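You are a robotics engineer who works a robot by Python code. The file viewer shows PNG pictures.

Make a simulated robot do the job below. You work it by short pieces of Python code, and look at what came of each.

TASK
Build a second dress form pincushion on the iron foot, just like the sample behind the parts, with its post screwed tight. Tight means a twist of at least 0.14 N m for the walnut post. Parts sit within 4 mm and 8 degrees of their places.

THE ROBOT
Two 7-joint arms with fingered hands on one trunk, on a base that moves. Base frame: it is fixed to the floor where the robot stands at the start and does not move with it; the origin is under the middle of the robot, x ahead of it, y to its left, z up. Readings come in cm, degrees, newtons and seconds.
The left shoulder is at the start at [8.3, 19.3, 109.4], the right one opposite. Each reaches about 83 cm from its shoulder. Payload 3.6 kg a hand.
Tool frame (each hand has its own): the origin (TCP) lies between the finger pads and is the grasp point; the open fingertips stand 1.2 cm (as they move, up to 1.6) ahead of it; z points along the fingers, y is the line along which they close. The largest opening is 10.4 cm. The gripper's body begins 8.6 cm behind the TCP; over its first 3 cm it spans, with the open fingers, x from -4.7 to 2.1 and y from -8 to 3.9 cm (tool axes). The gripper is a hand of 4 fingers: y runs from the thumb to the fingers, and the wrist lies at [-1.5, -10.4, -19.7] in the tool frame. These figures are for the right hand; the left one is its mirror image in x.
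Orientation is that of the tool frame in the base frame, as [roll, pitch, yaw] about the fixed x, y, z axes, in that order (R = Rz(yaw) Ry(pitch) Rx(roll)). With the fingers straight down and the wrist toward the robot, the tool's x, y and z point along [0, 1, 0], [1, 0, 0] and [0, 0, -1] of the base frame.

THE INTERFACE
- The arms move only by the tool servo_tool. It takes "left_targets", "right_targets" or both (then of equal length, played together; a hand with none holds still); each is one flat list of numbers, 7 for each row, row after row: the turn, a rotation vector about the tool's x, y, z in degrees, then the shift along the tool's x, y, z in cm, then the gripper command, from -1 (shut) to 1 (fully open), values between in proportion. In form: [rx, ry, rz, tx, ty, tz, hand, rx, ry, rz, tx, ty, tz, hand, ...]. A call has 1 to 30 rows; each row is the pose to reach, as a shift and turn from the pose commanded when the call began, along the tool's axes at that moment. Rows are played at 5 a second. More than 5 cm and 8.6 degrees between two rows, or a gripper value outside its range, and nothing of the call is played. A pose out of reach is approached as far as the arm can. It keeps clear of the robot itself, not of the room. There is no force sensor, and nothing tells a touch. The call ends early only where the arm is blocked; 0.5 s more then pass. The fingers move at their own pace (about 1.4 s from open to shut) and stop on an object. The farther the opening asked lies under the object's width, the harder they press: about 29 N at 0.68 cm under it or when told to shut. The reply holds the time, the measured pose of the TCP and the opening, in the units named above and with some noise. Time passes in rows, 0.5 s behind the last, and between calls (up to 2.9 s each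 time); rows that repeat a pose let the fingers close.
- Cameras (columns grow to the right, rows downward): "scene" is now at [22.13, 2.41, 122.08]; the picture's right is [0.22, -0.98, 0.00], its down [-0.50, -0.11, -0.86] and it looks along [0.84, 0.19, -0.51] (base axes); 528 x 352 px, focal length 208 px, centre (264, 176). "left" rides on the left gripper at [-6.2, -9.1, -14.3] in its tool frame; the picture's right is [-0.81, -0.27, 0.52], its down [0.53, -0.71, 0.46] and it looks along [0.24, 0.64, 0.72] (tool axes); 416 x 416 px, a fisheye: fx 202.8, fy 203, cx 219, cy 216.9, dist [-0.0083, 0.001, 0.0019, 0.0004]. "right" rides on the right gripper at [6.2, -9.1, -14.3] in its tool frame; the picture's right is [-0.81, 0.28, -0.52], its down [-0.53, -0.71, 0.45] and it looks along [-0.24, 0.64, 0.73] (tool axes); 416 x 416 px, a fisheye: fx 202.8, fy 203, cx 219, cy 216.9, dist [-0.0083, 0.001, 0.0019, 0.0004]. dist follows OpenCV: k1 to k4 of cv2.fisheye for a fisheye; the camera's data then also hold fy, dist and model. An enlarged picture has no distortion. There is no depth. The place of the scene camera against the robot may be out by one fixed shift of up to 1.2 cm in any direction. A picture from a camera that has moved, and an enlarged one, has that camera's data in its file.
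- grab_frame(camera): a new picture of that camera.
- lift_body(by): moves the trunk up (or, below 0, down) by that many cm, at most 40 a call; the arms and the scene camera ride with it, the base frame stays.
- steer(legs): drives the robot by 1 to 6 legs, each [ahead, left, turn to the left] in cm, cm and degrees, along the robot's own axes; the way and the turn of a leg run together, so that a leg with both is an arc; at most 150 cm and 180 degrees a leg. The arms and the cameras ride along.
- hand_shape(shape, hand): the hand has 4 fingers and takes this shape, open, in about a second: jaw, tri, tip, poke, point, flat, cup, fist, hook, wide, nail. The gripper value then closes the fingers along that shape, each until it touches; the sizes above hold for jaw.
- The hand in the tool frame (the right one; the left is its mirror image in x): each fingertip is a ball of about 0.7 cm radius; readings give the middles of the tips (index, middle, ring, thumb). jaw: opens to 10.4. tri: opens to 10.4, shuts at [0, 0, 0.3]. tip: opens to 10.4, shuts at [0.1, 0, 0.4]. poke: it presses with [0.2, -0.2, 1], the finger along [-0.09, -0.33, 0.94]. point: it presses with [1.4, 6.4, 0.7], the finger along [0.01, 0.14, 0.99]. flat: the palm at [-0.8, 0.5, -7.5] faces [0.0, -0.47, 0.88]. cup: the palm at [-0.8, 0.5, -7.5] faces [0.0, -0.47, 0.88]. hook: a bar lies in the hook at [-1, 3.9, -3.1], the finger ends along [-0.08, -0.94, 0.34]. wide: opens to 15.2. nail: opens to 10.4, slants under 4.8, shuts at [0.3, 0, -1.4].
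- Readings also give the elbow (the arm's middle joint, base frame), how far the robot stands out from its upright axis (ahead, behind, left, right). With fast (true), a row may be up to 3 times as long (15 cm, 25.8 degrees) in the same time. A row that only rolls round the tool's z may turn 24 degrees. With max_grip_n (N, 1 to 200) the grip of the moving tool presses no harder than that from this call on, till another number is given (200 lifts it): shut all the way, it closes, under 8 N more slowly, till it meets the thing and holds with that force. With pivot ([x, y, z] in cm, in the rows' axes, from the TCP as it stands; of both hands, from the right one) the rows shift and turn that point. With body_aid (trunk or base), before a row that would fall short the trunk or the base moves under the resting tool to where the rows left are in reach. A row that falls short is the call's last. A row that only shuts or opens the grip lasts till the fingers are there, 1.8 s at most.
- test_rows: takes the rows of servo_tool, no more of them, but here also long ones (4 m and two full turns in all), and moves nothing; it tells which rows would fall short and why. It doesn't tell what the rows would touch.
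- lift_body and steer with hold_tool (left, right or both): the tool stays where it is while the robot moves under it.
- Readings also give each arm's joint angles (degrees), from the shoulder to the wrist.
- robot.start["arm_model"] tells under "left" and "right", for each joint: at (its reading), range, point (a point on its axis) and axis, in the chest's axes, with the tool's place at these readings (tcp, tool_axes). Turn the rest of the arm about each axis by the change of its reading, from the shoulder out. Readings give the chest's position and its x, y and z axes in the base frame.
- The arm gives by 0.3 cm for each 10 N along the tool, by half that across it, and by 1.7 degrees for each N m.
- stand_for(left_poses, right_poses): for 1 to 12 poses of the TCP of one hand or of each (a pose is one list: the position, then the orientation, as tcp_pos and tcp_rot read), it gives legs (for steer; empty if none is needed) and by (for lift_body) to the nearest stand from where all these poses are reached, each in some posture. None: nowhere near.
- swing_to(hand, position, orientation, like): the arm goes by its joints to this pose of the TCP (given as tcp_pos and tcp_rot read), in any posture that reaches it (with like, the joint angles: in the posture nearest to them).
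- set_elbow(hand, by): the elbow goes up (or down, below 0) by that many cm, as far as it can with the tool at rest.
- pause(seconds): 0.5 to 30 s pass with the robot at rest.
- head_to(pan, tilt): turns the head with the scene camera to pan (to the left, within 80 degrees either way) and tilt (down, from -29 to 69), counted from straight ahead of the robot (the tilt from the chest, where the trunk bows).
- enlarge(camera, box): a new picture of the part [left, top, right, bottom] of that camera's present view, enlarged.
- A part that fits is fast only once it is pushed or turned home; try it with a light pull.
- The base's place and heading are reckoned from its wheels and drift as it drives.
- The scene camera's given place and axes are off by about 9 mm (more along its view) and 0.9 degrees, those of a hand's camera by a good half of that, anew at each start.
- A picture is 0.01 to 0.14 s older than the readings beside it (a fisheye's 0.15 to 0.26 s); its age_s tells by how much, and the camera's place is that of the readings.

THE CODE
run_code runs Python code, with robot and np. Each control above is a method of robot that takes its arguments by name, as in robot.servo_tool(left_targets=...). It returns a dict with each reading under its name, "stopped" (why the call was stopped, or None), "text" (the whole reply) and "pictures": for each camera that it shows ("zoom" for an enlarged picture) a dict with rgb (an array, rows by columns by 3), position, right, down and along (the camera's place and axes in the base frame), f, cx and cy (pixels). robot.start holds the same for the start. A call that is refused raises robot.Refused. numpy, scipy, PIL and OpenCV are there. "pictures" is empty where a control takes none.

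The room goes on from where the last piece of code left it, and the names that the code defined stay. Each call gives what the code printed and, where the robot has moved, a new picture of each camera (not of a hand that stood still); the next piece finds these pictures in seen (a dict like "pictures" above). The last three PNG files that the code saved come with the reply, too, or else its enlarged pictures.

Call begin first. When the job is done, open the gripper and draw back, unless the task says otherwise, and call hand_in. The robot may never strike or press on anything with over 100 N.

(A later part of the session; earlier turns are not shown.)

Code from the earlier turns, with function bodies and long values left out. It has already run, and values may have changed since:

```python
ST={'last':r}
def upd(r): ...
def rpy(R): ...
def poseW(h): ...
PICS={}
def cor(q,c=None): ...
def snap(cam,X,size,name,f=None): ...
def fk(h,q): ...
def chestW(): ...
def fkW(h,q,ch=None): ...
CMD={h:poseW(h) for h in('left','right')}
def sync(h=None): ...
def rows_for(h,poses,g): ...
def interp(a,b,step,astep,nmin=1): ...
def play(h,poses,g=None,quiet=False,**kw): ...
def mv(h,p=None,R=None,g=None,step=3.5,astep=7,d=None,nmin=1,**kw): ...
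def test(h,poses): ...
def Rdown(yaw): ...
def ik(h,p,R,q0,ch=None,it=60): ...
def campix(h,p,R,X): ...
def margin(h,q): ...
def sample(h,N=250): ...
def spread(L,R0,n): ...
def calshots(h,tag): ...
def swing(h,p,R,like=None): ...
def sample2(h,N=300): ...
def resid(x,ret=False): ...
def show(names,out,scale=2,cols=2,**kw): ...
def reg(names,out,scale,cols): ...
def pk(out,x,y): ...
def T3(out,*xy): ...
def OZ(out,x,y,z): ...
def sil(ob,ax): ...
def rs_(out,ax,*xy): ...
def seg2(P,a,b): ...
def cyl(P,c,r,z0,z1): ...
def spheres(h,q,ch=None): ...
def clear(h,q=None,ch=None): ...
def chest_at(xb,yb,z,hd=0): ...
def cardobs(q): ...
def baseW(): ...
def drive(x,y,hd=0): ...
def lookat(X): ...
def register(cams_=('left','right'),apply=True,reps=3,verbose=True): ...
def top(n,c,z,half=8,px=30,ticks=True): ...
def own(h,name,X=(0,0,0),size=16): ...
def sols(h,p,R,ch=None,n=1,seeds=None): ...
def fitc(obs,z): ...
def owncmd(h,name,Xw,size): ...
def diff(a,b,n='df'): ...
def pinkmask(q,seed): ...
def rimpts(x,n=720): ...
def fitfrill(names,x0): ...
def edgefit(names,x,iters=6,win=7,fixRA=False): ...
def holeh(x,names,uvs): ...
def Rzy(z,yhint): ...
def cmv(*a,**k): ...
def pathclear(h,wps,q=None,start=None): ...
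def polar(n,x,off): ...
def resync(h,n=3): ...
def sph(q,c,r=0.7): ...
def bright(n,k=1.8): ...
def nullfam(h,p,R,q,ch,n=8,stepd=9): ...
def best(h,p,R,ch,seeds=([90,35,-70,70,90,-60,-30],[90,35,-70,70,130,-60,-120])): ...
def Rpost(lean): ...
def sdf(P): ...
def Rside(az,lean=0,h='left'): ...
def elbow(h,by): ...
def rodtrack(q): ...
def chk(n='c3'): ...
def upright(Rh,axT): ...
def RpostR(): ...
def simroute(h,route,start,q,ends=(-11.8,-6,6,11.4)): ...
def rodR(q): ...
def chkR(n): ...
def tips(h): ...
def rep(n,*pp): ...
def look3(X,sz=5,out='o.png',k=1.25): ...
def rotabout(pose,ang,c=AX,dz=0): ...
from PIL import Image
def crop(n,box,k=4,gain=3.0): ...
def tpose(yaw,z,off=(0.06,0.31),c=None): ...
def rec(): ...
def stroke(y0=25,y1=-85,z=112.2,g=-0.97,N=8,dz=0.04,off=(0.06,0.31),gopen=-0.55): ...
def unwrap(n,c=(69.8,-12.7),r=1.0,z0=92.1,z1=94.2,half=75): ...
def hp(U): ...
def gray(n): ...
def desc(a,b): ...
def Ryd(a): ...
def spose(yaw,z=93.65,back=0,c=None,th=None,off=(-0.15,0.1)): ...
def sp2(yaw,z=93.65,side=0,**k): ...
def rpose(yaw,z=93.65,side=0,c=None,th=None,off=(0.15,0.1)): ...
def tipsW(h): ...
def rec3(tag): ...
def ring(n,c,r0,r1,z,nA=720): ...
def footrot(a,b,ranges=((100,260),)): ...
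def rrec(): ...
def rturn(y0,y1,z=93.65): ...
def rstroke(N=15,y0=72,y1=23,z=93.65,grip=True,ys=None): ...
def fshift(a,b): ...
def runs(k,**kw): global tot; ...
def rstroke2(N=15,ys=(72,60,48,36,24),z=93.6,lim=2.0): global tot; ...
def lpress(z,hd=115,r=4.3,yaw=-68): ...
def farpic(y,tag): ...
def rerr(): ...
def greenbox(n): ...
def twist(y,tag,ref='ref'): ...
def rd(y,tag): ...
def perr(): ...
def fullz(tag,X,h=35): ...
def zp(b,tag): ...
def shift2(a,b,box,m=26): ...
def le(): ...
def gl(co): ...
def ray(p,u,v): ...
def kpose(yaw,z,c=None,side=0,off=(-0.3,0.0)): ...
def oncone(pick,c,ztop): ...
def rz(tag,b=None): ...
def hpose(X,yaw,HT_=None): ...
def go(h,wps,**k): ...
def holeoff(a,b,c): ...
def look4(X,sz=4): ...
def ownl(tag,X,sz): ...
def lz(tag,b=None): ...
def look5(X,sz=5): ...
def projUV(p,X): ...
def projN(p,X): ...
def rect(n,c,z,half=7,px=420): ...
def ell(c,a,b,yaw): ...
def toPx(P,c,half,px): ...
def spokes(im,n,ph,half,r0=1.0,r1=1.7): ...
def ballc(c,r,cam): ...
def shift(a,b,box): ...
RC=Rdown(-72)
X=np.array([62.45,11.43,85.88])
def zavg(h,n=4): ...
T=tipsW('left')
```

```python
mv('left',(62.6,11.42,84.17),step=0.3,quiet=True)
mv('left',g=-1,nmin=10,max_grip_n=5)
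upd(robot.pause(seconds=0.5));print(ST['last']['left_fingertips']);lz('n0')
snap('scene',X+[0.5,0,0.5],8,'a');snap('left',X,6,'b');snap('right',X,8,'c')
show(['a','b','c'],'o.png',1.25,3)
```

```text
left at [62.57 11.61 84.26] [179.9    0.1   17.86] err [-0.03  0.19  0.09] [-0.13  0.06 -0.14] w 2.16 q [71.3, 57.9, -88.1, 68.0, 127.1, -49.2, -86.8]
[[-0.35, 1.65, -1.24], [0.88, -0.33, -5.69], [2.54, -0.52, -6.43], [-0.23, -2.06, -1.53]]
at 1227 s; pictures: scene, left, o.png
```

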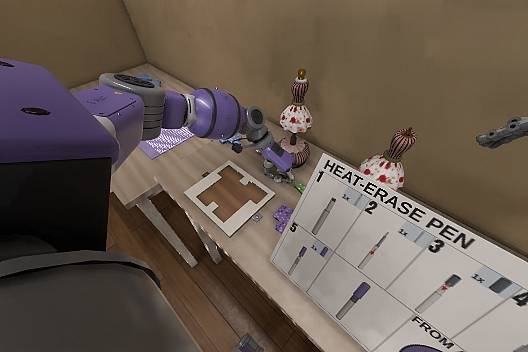

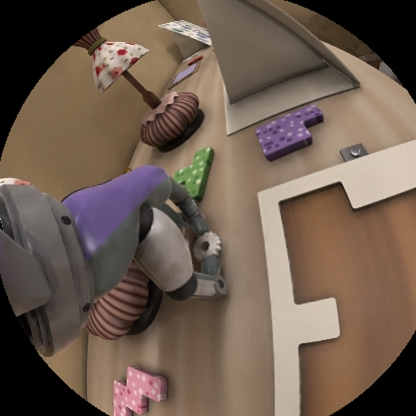

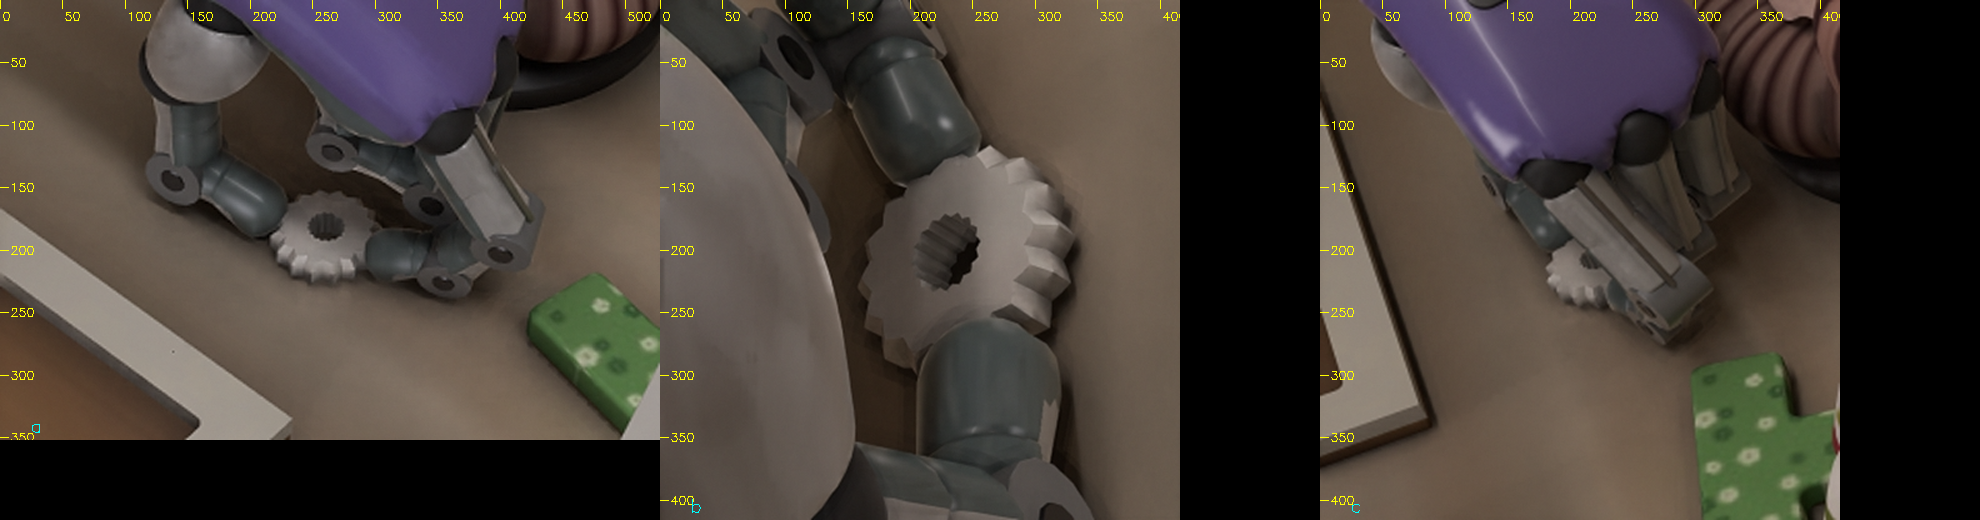

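```python
mv('left',d=(0,0,1.4),step=0.5)
upd(robot.pause(seconds=0.6));print(ST['last']['left_fingertips']);lz('n1')
p0=CMD['left'][0].copy()
for d in ((-2.5,0,0.6),(0,0,0),(-2.5,1,0.6),(0,0,0)):
    mv('left',p0+d,step=2.0,quiet=True)
upd(robot.pause(seconds=3));print(ST['last']['left_fingertips'],ST['last']['left_gripper_width']);lz('n2')
bx=(195,135,250,175)
print([shift('n0',n,bx) for n in('n1','n2')])
snap('scene',X+[0.5,0,1.5],7,'a');snap('left',X+[0,0,1.2],6,'b')
show(['n0','n1','n2','a','b'],'o.png',1.25,3)
```

```text
left at [62.6  11.43 85.5 ] [179.9    0.2   17.76] err [-0.    0.01 -0.07] [-0.16  0.16 -0.24] w 2.15 q [72.6, 59.2, -87.9, 70.2, 126.0, -49.8, -84.8]
[[-0.35, 1.65, -1.24], [0.88, -0.33, -5.69], [2.54, -0.52, -6.43], [-0.23, -2.06, -1.53]]
[[-0.35, 1.65, -1.24], [0.88, -0.33, -5.69], [2.54, -0.52, -6.43], [-0.23, -2.06, -1.53]] 2.15
[(1.25, 1.0, 0.964), (1.5, 1.25, 0.959)]
at 1235 s; pictures: scene, left, o.png
```

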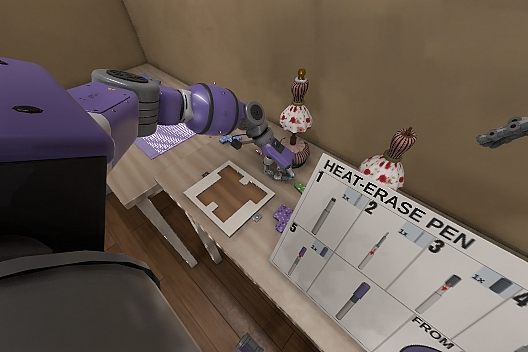

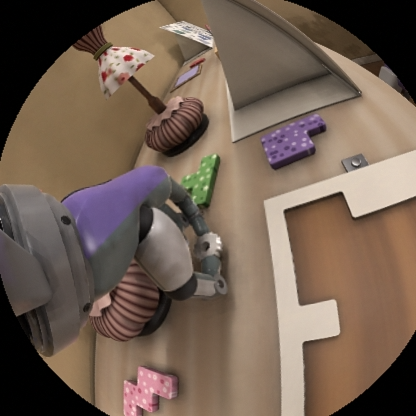

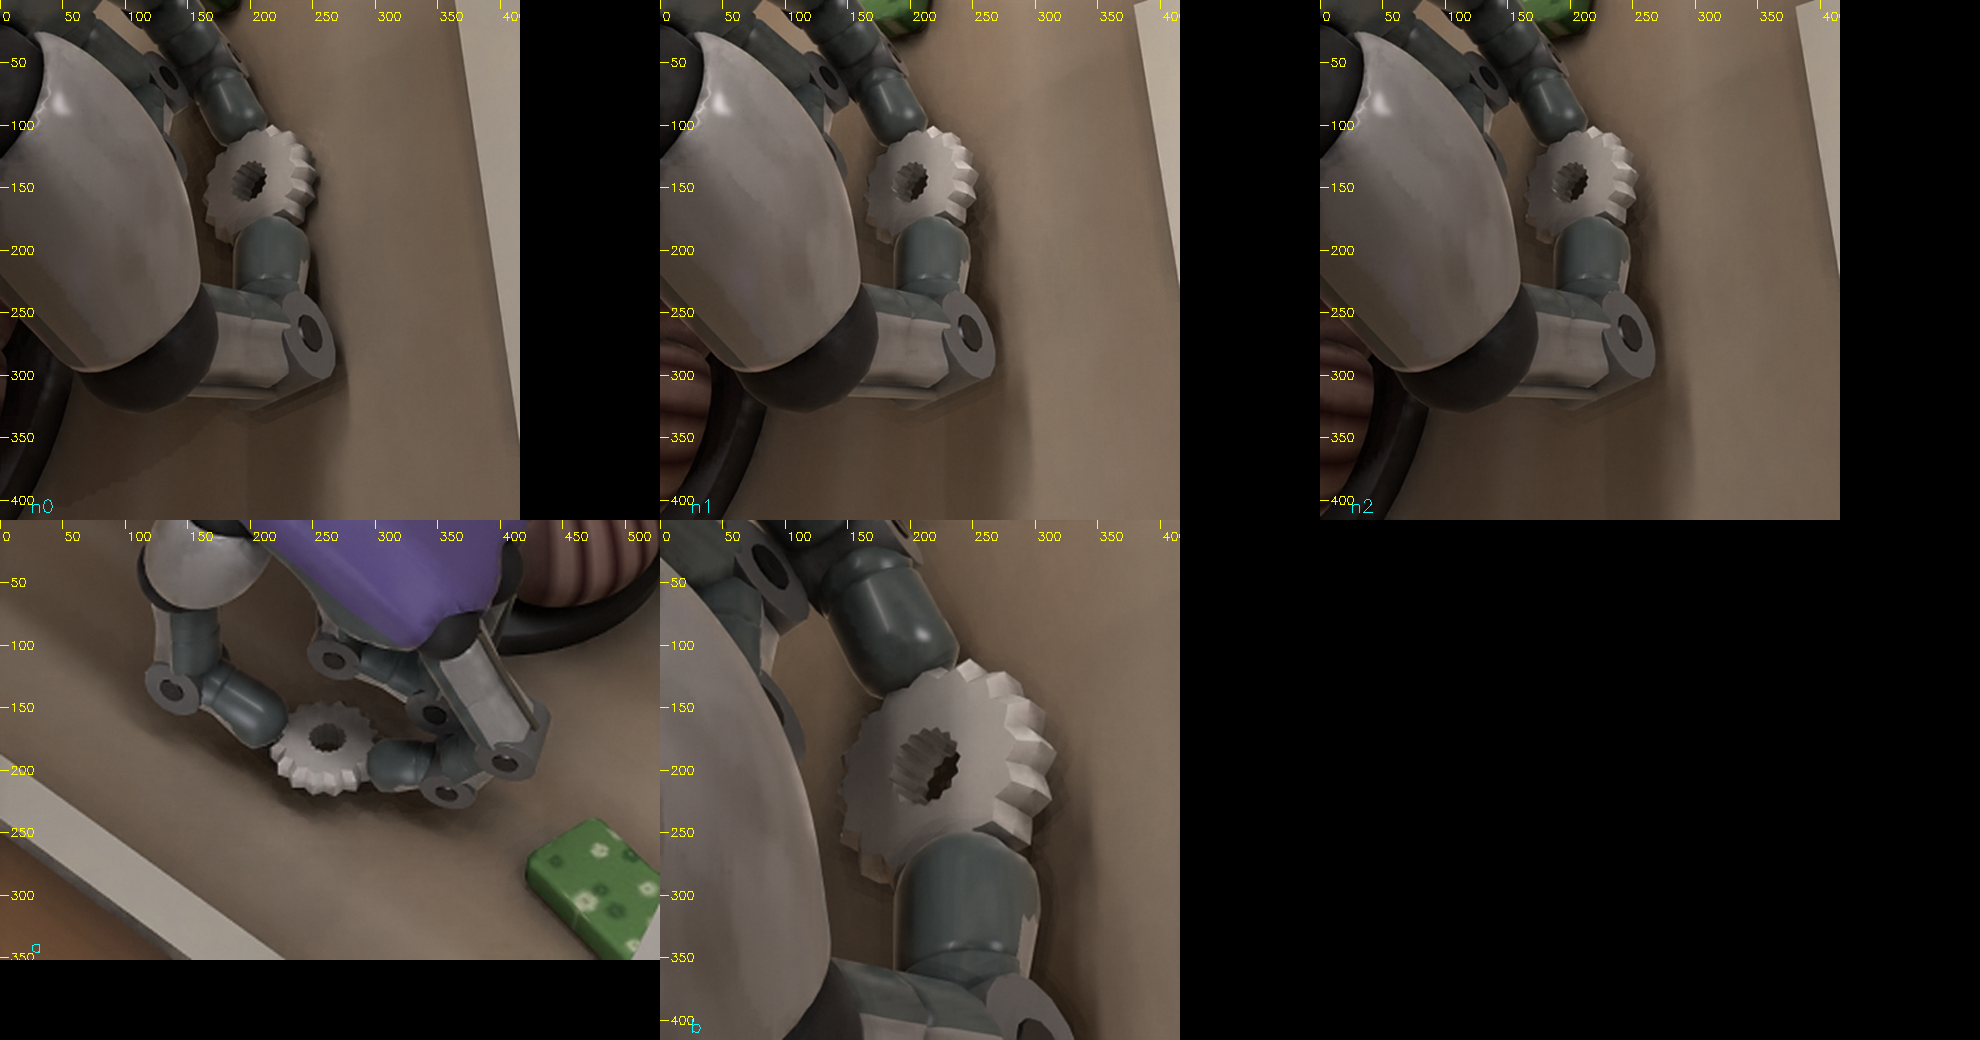

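```python
for k in range(3):
    for d in ((-2.5,0,0.6),(0,0,0),(-2.5,1,0.6),(0,0,0)):
        mv('left',p0+d,step=2.0,quiet=True)
    upd(robot.pause(seconds=2));print(ST['last']['left_fingertips'],ST['last']['left_gripper_width']);lz('n%d'%(3+k))
    s=shift('n1','n%d'%(3+k),(178,118,250,170));print(s)
    if abs(s[0])+abs(s[1])>4: break
p,R=poseW('left');Xc=p+R@np.array([-0.3,-0.2,-1.45])
snap('left',Xc,5,'b')
Image.fromarray(spokes(rect('b',Xc,Xc[2],2.2,560)*1.3,16,0,2.2,1.5,1.9)).save('p.png');print(Xc)
show(['n1','n%d'%(3+k)],'o.png',1.25,2)
```

```text
[[-0.35, 1.65, -1.24], [0.88, -0.33, -5.69], [2.54, -0.52, -6.43], [-0.23, -2.06, -1.53]] 2.15
(0.25, 0.5, 0.996)
[[-0.35, 1.65, -1.24], [0.88, -0.33, -5.69], [2.54, -0.52, -6.43], [-0.23, -2.06, -1.53]] 2.15
(0.25, 0.75, 0.995)
[[-0.35, 1.65, -1.24], [0.88, -0.33, -5.69], [2.54, -0.52, -6.43], [-0.23, -2.06, -1.53]] 2.15
(0.25, 1.0, 0.994)
[62.15 11.42 87.22]
at 1251 s; pictures: scene, p.png, o.png
```

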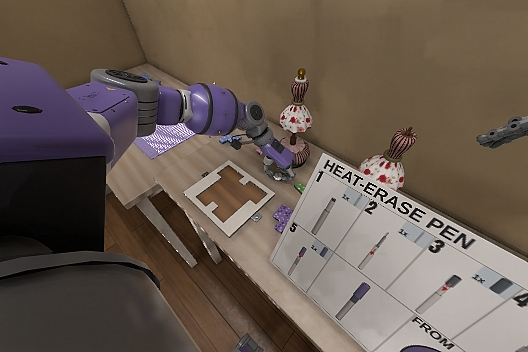

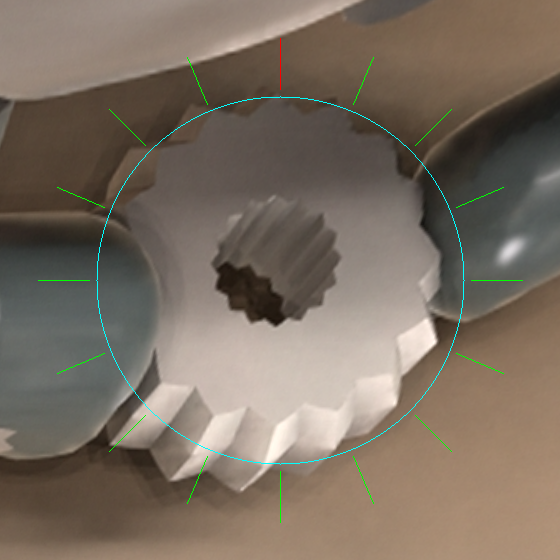

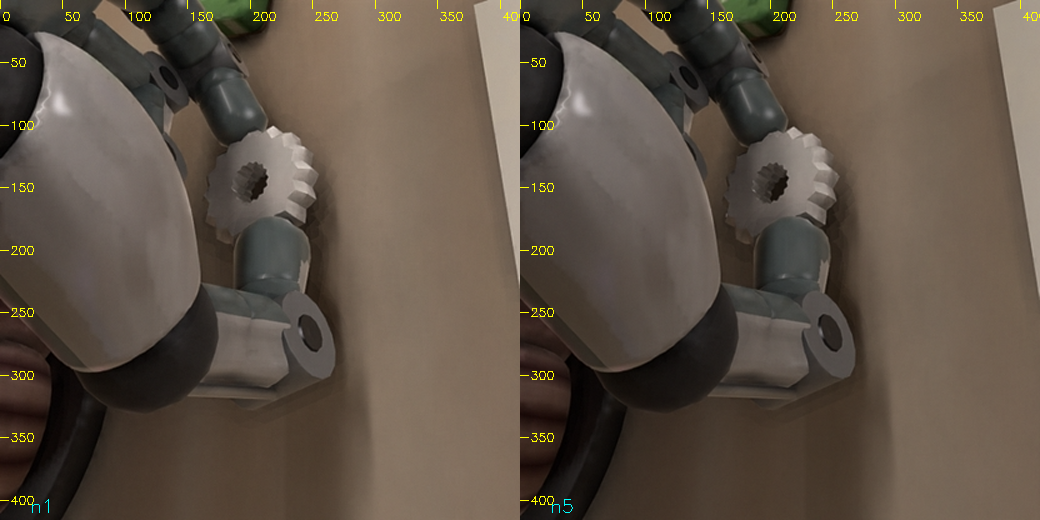

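```python
RK=Rdown(-52.5)
offC=np.array([-0.2,-0.2,-1.5])
tgt=np.array([69.33,-13.4,117.3])-RK@offC
go('left',[(np.array([61,10.3,92.]),RC),(np.array([60,8,104.]),RC),(np.array([61,3,117.]),Rdown(-62)),(np.array([66,-8,117.5]),RK),(tgt,RK)],step=2.2,minc=0.8)
lookat([69,-13,110])
lz('n6');print(shift('n1','n6',(178,118,250,170)))
X=np.array([69.35,-13.4,115.8])
look5(X,7)
```

```text
left at [60.88 10.29 92.  ] [179.8    0.    17.86] err [-0.12 -0.01 -0.  ] [-0.19 -0.06 -0.14] w 2.15 q [80.4, 67.5, -89.8, 85.8, 120.7, -50.4, -72.7] clear (3.6, 'hand', 'sample')
left at [ 59.84   8.23 104.15] [179.9    0.    17.76] err [-0.16  0.23  0.15] [-0.1  -0.03 -0.24] w 2.15 q [94.6, 74.0, -87.4, 99.7, 116.6, -60.5, -55.7] clear (7.7, 'hand', 'sample')
left at [ 60.96   3.   117.22] [180.     0.1   28.06] err [-0.04 -0.    0.22] [-0.05  0.09  0.06] w 2.14 q [107.9, 69.4, -80.9, 105.5, 111.1, -69.1, -26.3] clear (12.9, 'hand', 'card')
left at [ 65.96  -8.09 117.54] [-179.8     0.     37.26] err [-0.04 -0.09  0.04] [ 0.16  0.12 -0.24] w 2.14 q [111.9, 51.4, -84.9, 102.8, 97.9, -63.2, -0.4] clear (12.7, 'hand', 'card')
left at [ 69.55 -13.42 115.99] [180.    -0.1   37.66] err [-0.06  0.01  0.19] [ 0.06 -0.08  0.16] w 2.14 q [110.2, 40.1, -87.2, 93.4, 94.6, -60.0, 1.8] clear (10.3, 'hand', 'wall')
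(0.0, 1.25, 0.838)
at 1263 s; pictures: scene, left, o.png
```

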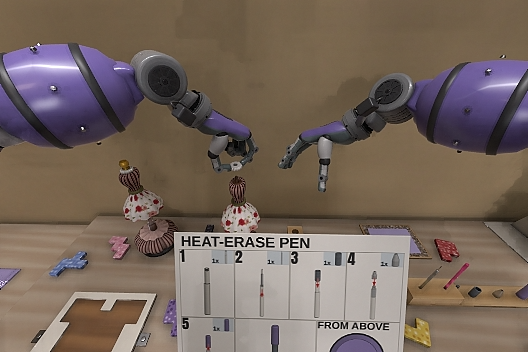

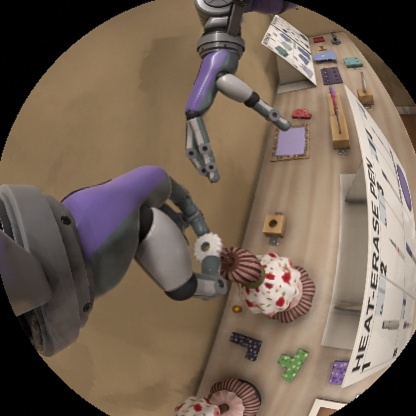

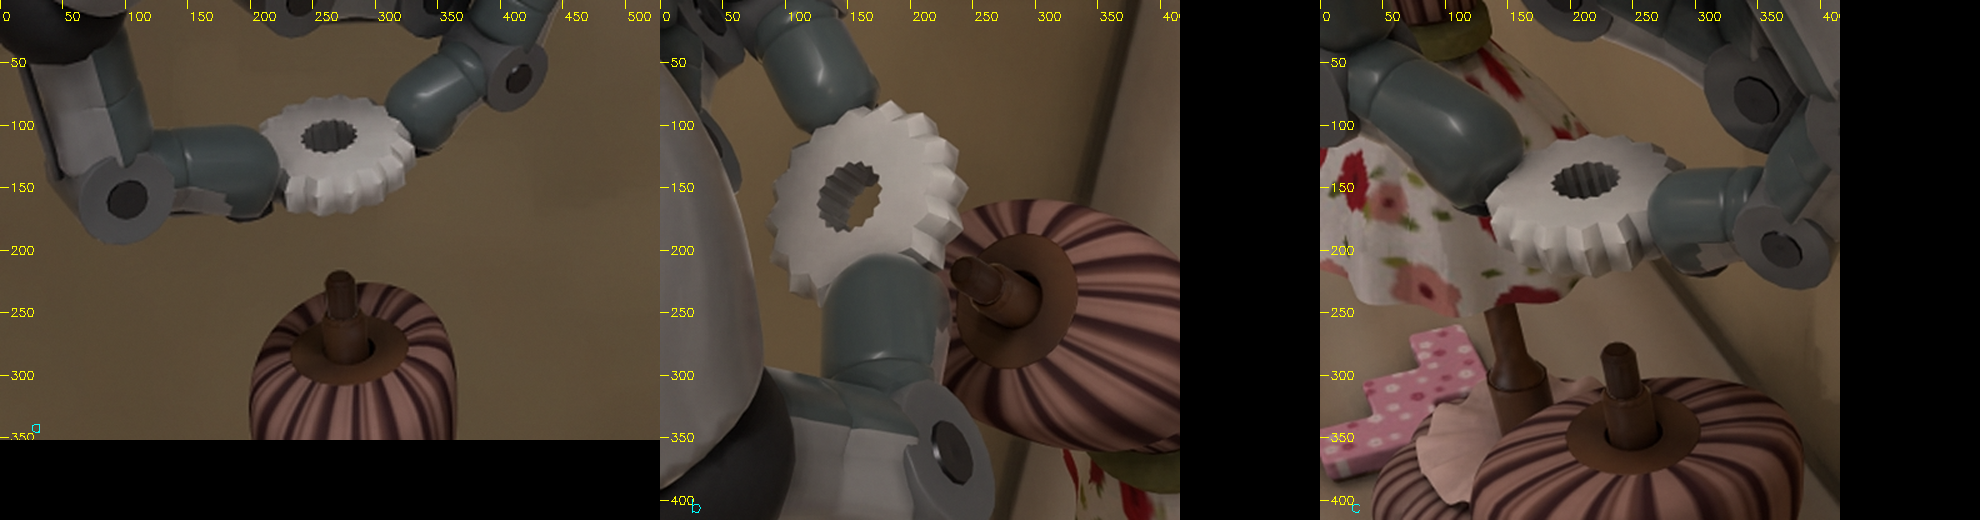

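```python
h3=rep('hole3',(329,135),(849,197),(1585,180)); t3=rep('tip3',(339,276),(964,272),(1617,349))
h2=rep('hole2',(329,135),(1585,180)); t2=rep('tip2',(339,276),(1617,349))
print(t3-h3,t2-h2)
```

```text
hole3 [ 69.33 -13.47 117.55] [0.01 0.02 0.01]
tip3 [ 69.33 -13.39 114.57] [0.01 0.01 0.02]
hole2 [ 69.31 -13.49 117.56] [0. 0.]
tip2 [ 69.33 -13.4  114.58] [0.02 0.02]
[-0.    0.08 -2.98] [ 0.02  0.09 -2.98]
at 1263 s; pictures: none, as the robot has not moved
```

```python
mv('left',d=(0.0,0.08,-2.0),step=0.6)
upd(robot.pause(seconds=0.5))
X=np.array([69.33,-13.4,114.8])
snap('scene',X,7,'a');snap('left',X,7,'b');snap('right',X,7,'c')
show(['a','b','c'],'o.png',1.25,3,marks=[t3,t3+[0,0,1.0]])
```

```text
left at [ 69.53 -13.2  113.86] [179.9   -0.1   37.66] err [-0.08  0.15  0.06] [-0.02 -0.14  0.16] w 2.14 q [107.9, 40.7, -87.7, 94.3, 92.8, -58.1, 1.9]
at 1264 s; pictures: scene, left, o.png
```

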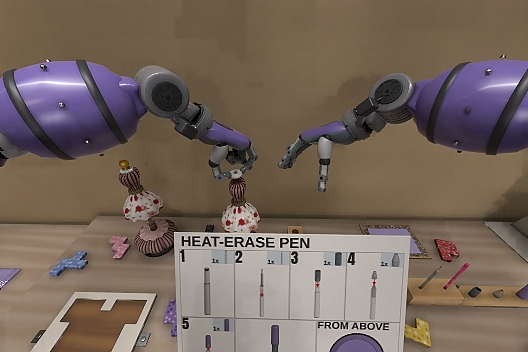

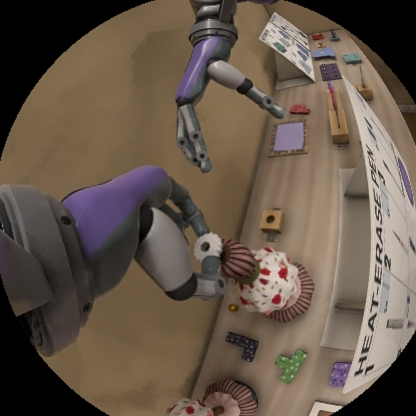

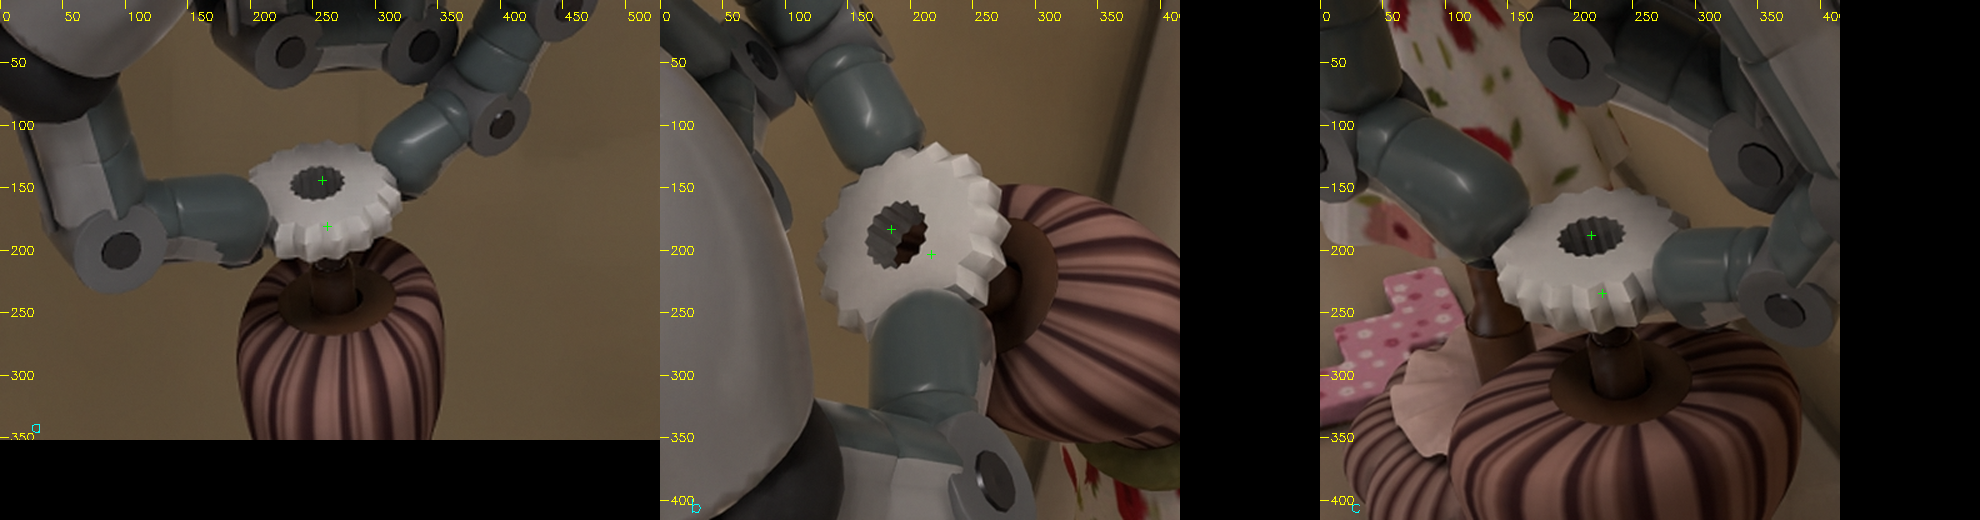

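```python
mv('left',d=(0.0,-0.1,-0.95),step=0.3)
upd(robot.pause(seconds=0.5))
X=np.array([69.33,-13.4,114.2])
snap('scene',X,7,'a');snap('left',X,7,'b');snap('right',X,7,'c')
show(['a','b','c'],'o.png',1.25,3,marks=[t3])
```

```text
left at [ 69.54 -13.56 112.95] [179.9   -0.1   37.66] err [-0.07 -0.1   0.1 ] [-0.02 -0.14  0.16] w 2.14 q [107.0, 40.5, -88.0, 94.4, 91.8, -57.2, 2.2]
at 1266 s; pictures: scene, left, o.png
```

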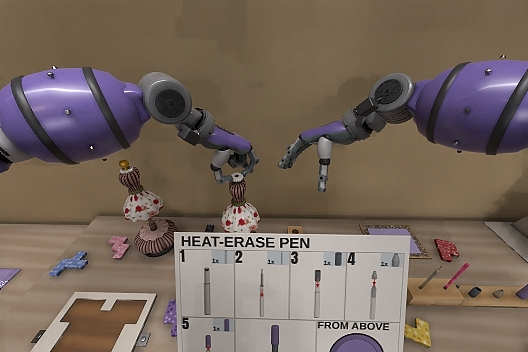

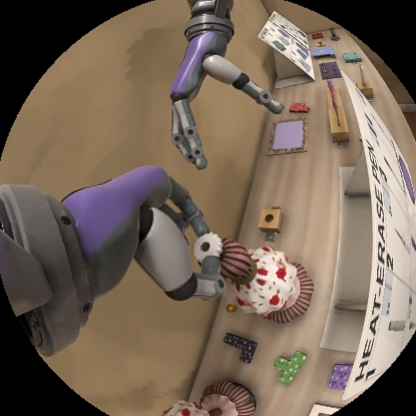

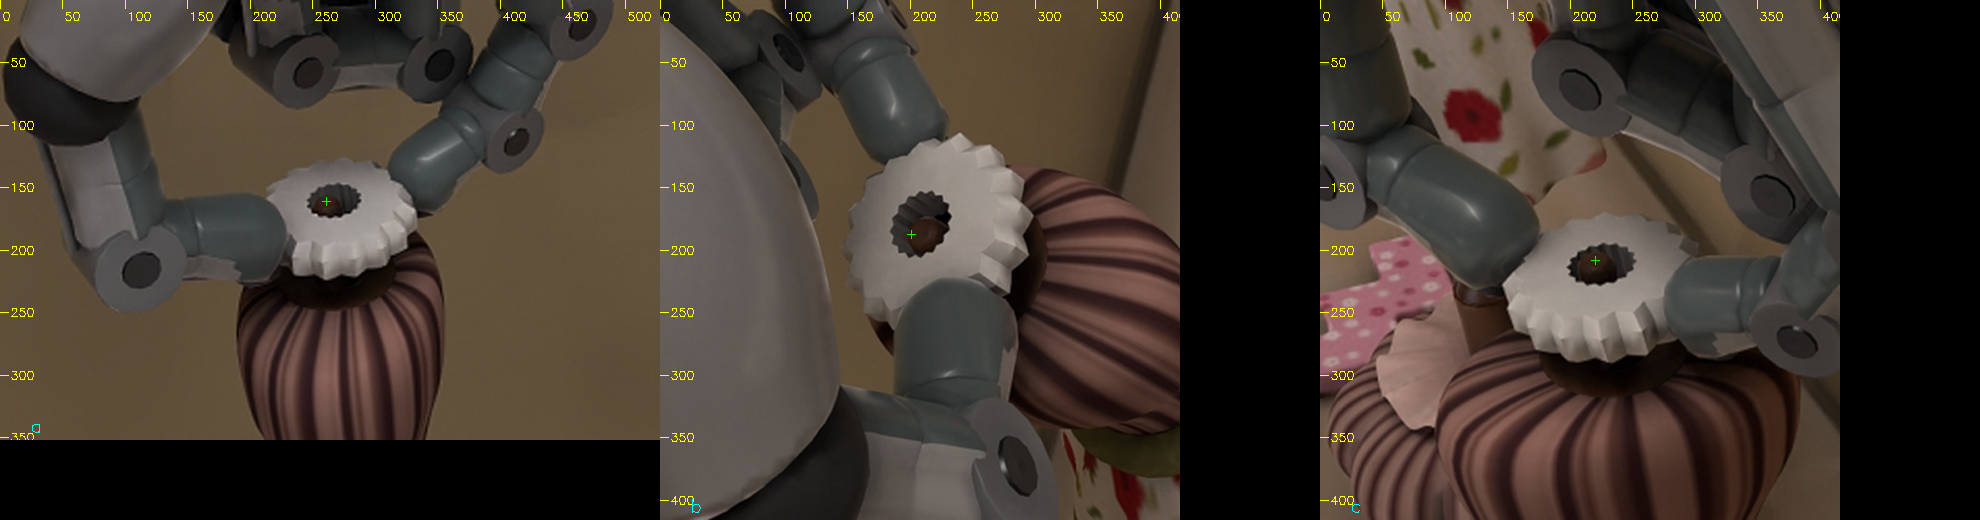

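```python
mv('left',d=(-0.07,0.08,-0.15),step=0.3,quiet=True)
mv('left',d=(0,0,-0.45),step=0.15)
upd(robot.pause(seconds=0.5))
snap('scene',X,7,'a');snap('left',X,7,'b');snap('right',X,7,'c')
show(['a','b','c'],'o.png',1.25,3,marks=[t3])
```

```text
left at [ 69.64 -13.3  112.41] [179.9   -0.1   37.66] err [0.1  0.08 0.16] [-0.02 -0.14  0.16] w 2.14 q [106.4, 40.8, -88.2, 94.9, 91.2, -56.6, 2.4]
at 1268 s; pictures: scene, left, o.png
```

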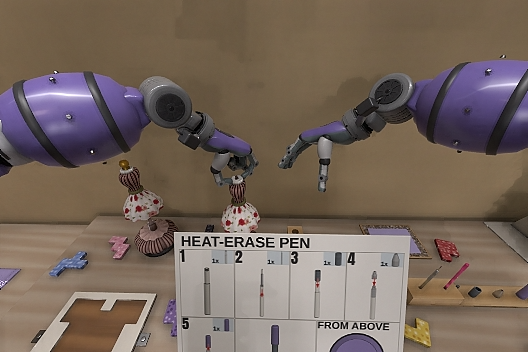

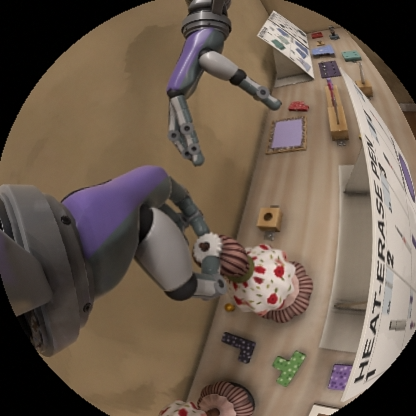

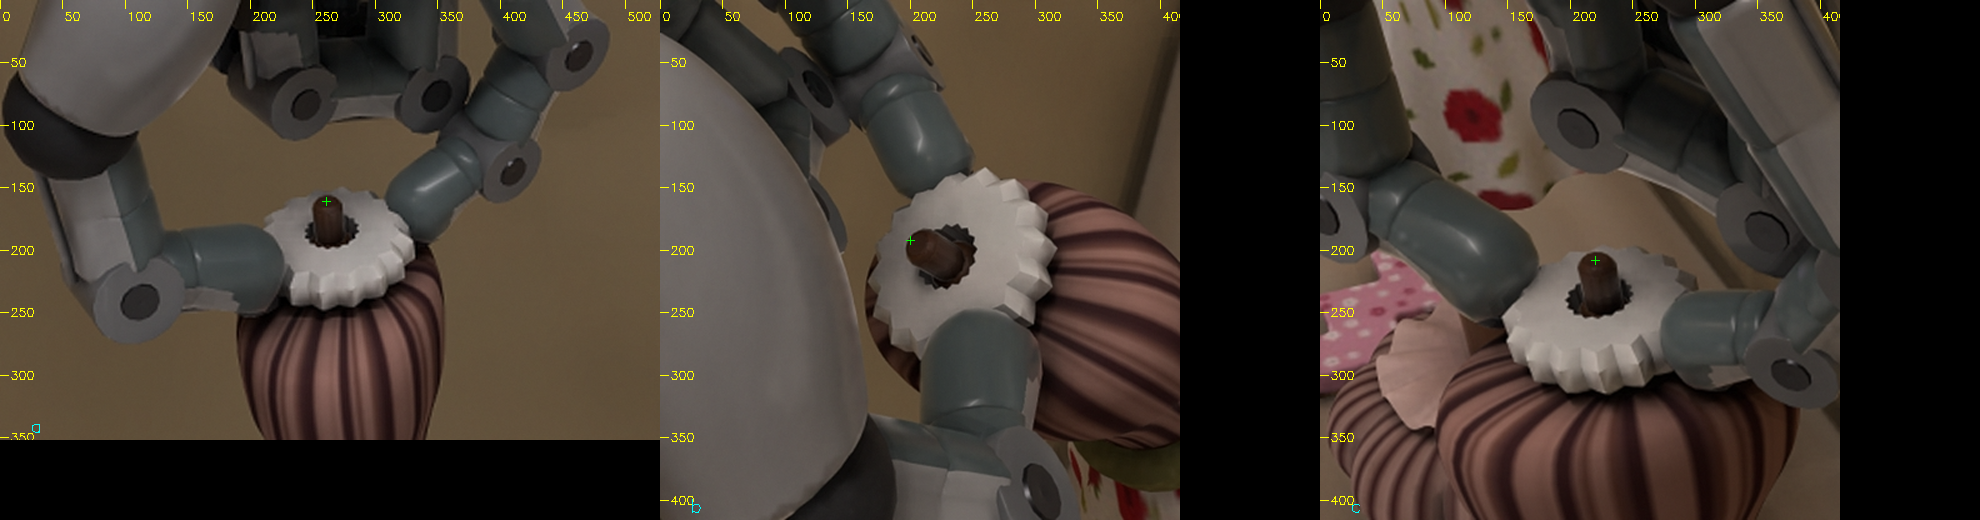

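```python
mv('left',d=(0,0,-0.25),step=0.15)
upd(robot.pause(seconds=0.4))
mv('left',g=-0.25,nmin=5)
upd(robot.pause(seconds=0.5));print(ST['last']['left_fingertips'])
mv('left',d=(0,0,5),step=1.0)
upd(robot.pause(seconds=0.5))
X=np.array([69.33,-13.4,113.6])
snap('scene',X,7,'a');snap('left',X,6,'b');snap('right',X,7,'c')
show(['a','b','c'],'o.png',1.25,3,marks=[t3])
PICS['myCol']=PICS['b']
```

```text
left at [ 69.39 -13.42 112.35] [179.9   -0.1   37.66] err [-0.15 -0.04  0.35] [-0.02 -0.14  0.16] w 2.14 q [106.1, 40.8, -88.2, 94.9, 91.0, -56.4, 2.4]
Traceback (most recent call last):
  File "code252", line 2, in <module>
    upd(robot.pause(seconds=0.4))
        ~~~~~~~~~~~^^^^^^^^^^^^^
Refused: 0.4 is not a number from 0.5 to 30
at 1268 s; pictures: scene
```

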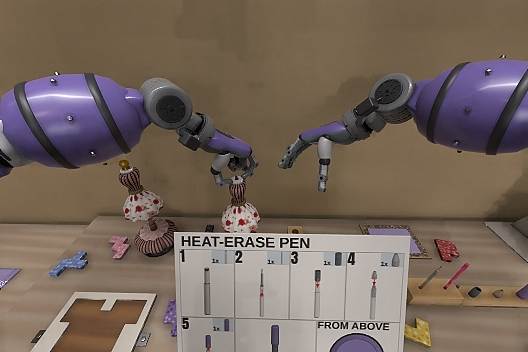

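```python
upd(robot.pause(seconds=0.5))
snap('scene',X,7,'a0');snap('right',X,7,'c0')
mv('left',g=-0.25,nmin=5)
upd(robot.pause(seconds=0.5));print(ST['last']['left_fingertips'])
mv('left',d=(0,0,5),step=1.0)
upd(robot.pause(seconds=0.5))
snap('scene',X,7,'a');snap('left',X,6,'b');snap('right',X,7,'c')
show(['a','b','c','a0','c0'],'o.png',1.25,3,marks=[t3])
PICS['myCol']=PICS['b']
```

```text
left at [ 69.39 -13.41 112.33] [179.9   -0.1   37.66] err [-0.15 -0.03  0.33] [-0.02 -0.14  0.16] w 4.01 q [106.1, 40.8, -88.3, 94.9, 91.0, -56.4, 2.4]
[[-0.15, 2.7, -1.34], [0.84, -0.48, -4.72], [2.59, -0.73, -5.6], [-0.09, -2.75, -1.47]]
left at [ 69.44 -13.36 117.13] [179.9   -0.2   37.66] err [-0.1   0.02  0.13] [ 0.04 -0.22  0.16] w 4.01 q [111.9, 40.1, -86.7, 93.3, 95.7, -61.2, 1.8]
at 1274 s; pictures: scene, left, o.png
```

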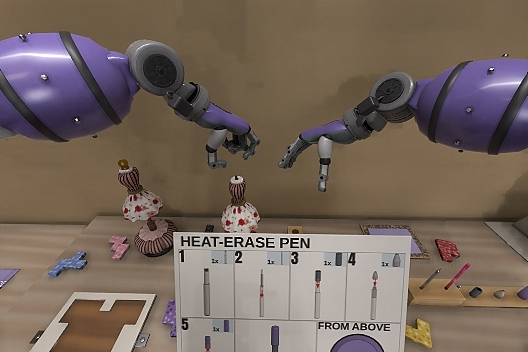

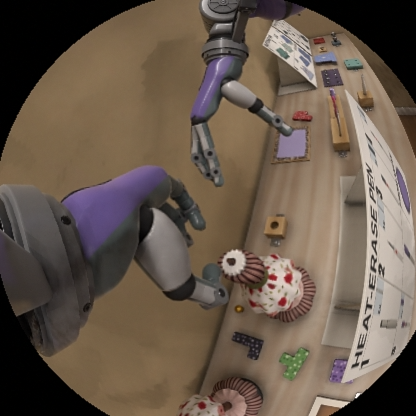

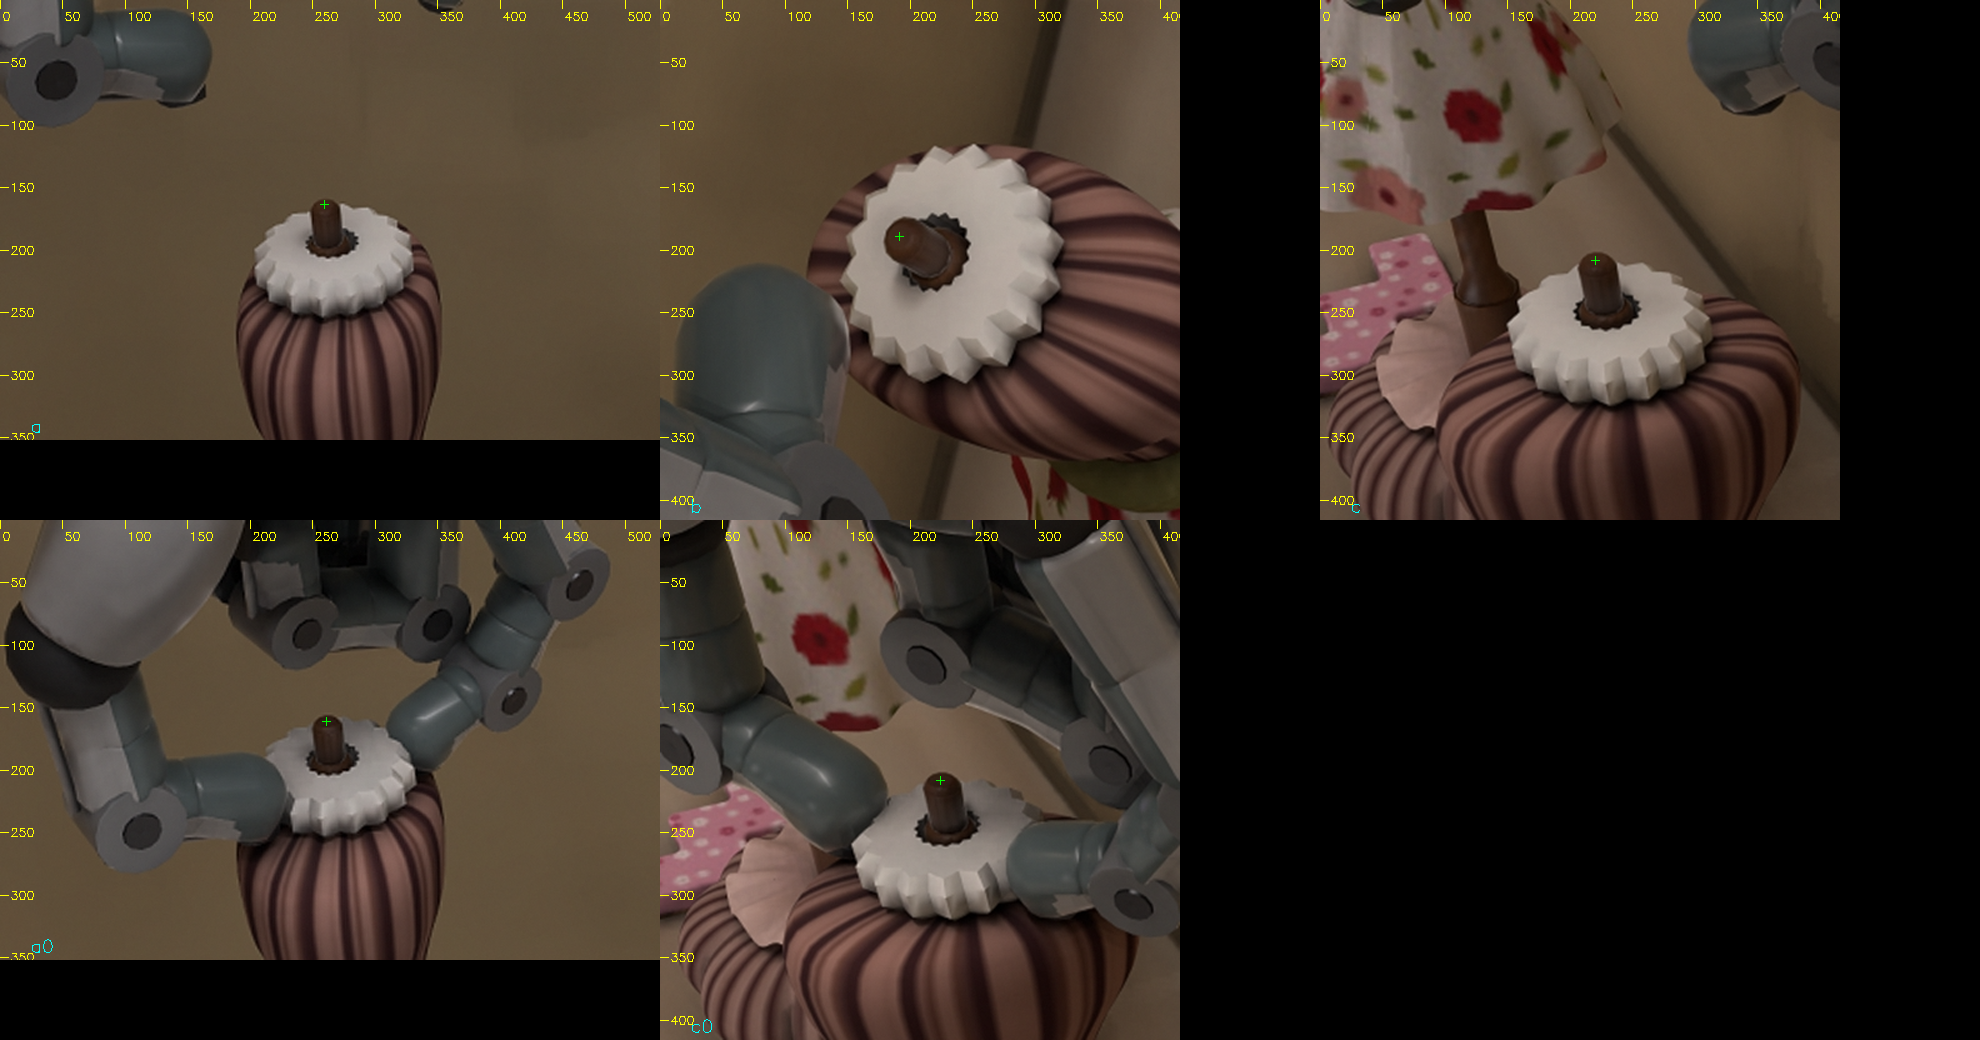

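```python
ct=rep('collar top',(332,243),(935,252),(1606,312))
c_l=OZ('o.png',935,252,ct[2])
Image.fromarray(spokes(rect('myCol',c_l,ct[2],3.3,800),16,0,3.3,1.5,1.9)).save('p.png')
K=np.array([81.2,-7.5,86.5])
snap('left',K,6,'b');snap('right',K,6,'c');snap('scene',K,8,'a')
show(['a','b','c'],'o.png',1.25,3,marks=[K])
```

```text
collar top [ 69.33 -13.46 113.69] [0. 0. 0.]
at 1274 s; pictures: p.png, o.png
```

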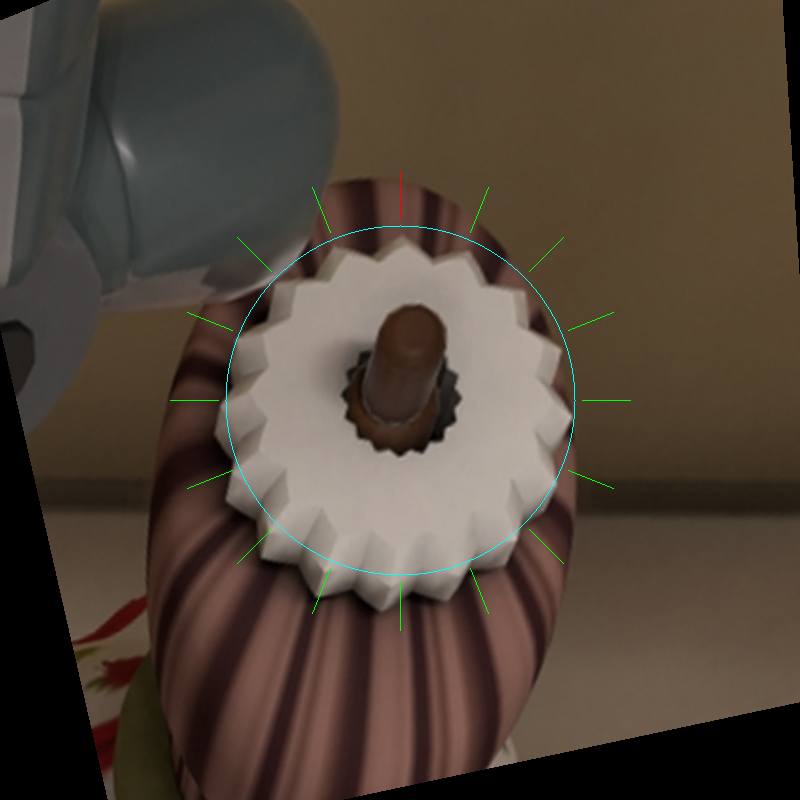

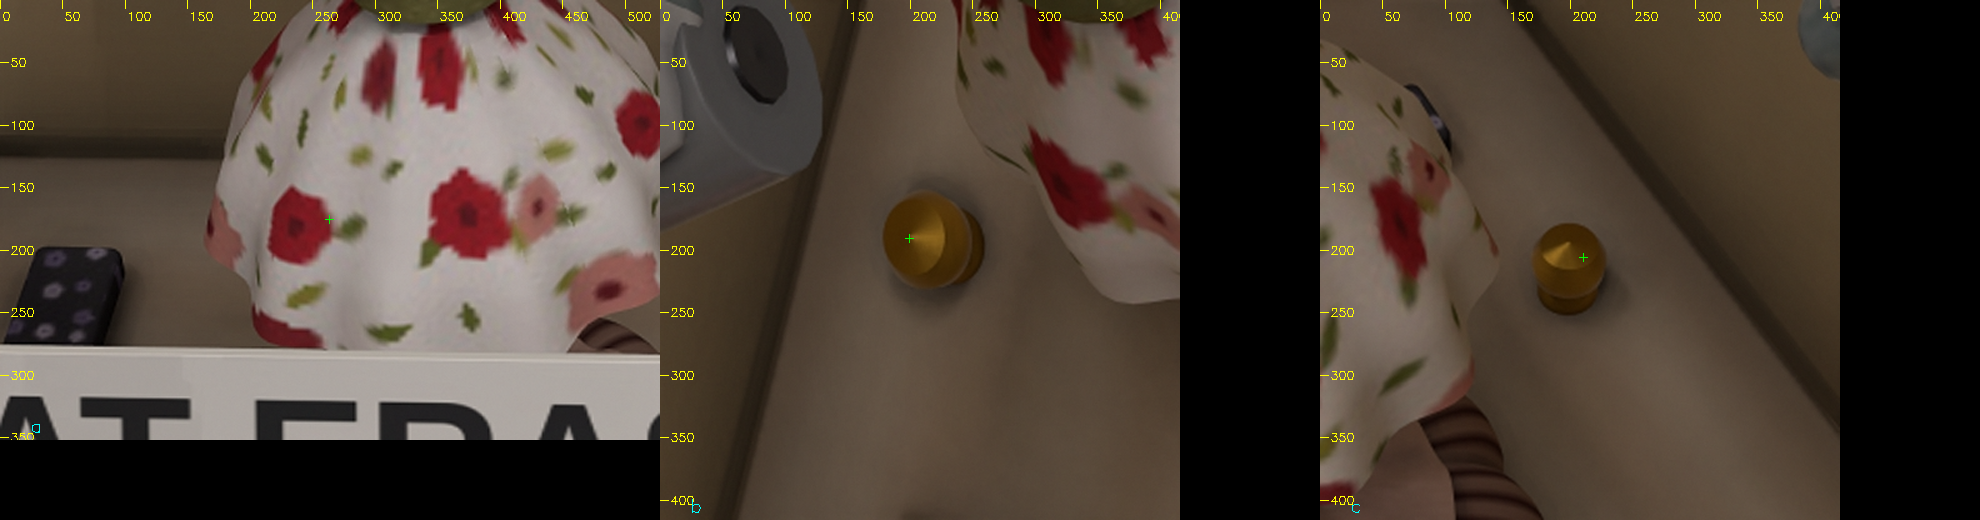

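```python
kA=rep('apex',(912,238),(1569,242)); kB=rep('ball',(927,240),(1569,261))
print(baseW(), ST['last'].keys())
print(ST['last']['text'][:1500])
```

```text
apex [80.62 -7.57 87.6 ] [0.05 0.05]
ball [80.64 -7.6  86.77] [0.03 0.03]
[ 17.14 -20.51   0.26] dict_keys(['stopped', 'text', 'time', 'left_tcp_pos', 'left_tcp_rot', 'left_gripper_width', 'left_shape', 'left_fingertips', 'left_joint angles', 'left_elbow', 'right_tcp_pos', 'right_tcp_rot', 'right_gripper_width', 'right_shape', 'right_fingertips', 'right_joint angles', 'right_elbow', 'trunk travel left (down, up)', 'robot x, y, heading', 'stands out', 'chest position', 'chest axes', 'head pan, tilt', 'pictures'])
time: 1273.5
left_tcp_pos: [119.62, -0.59, 117.1]
left_tcp_rot: [179.9, -0.1, 76.8]
left_gripper_width: 4.01
left_shape: nail
left_fingertips: [[-0.15, 2.7, -1.34], [0.84, -0.48, -4.72], [2.59, -0.73, -5.6], [-0.09, -2.75, -1.47]]
left_joint angles: [111.9, 40.1, -86.7, 93.3, 95.7, -61.2, 1.8]
left_elbow: [81.76, 8.16, 132.46]
right_tcp_pos: [129.22, -11.51, 114.2]
right_tcp_rot: [-179.9, -27.2, 169.1]
right_gripper_width: 10.36
right_shape: jaw
right_fingertips: [[0.61, 5.87, 0.23], [-1.12, 5.94, 0.41], [-2.8, 6.06, 0.03], [-0.02, -5.99, 0.2]]
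right_joint angles: [117.0, 41.8, -106.4, 81.9, 131.5, -49.0, -5.8]
right_elbow: [128.1, -51.03, 133.33]
trunk travel left (down, up): [-50.9, 2.8]
robot x, y, heading: [83.57, -39.15, 39.4]
stands out: [61.5, 26.0, 43.9, 45.3]
chest position: [83.65, -38.16, 129.02]
chest axes: [[0.7545, 0.6121, -0.2366], [-0.63, 0.7766, 0.0], [0.1837, 0.1491, 0.9716]]
head pan, tilt: [1.5, 34.8]
at 1274 s; pictures: none, as the robot has not moved
```

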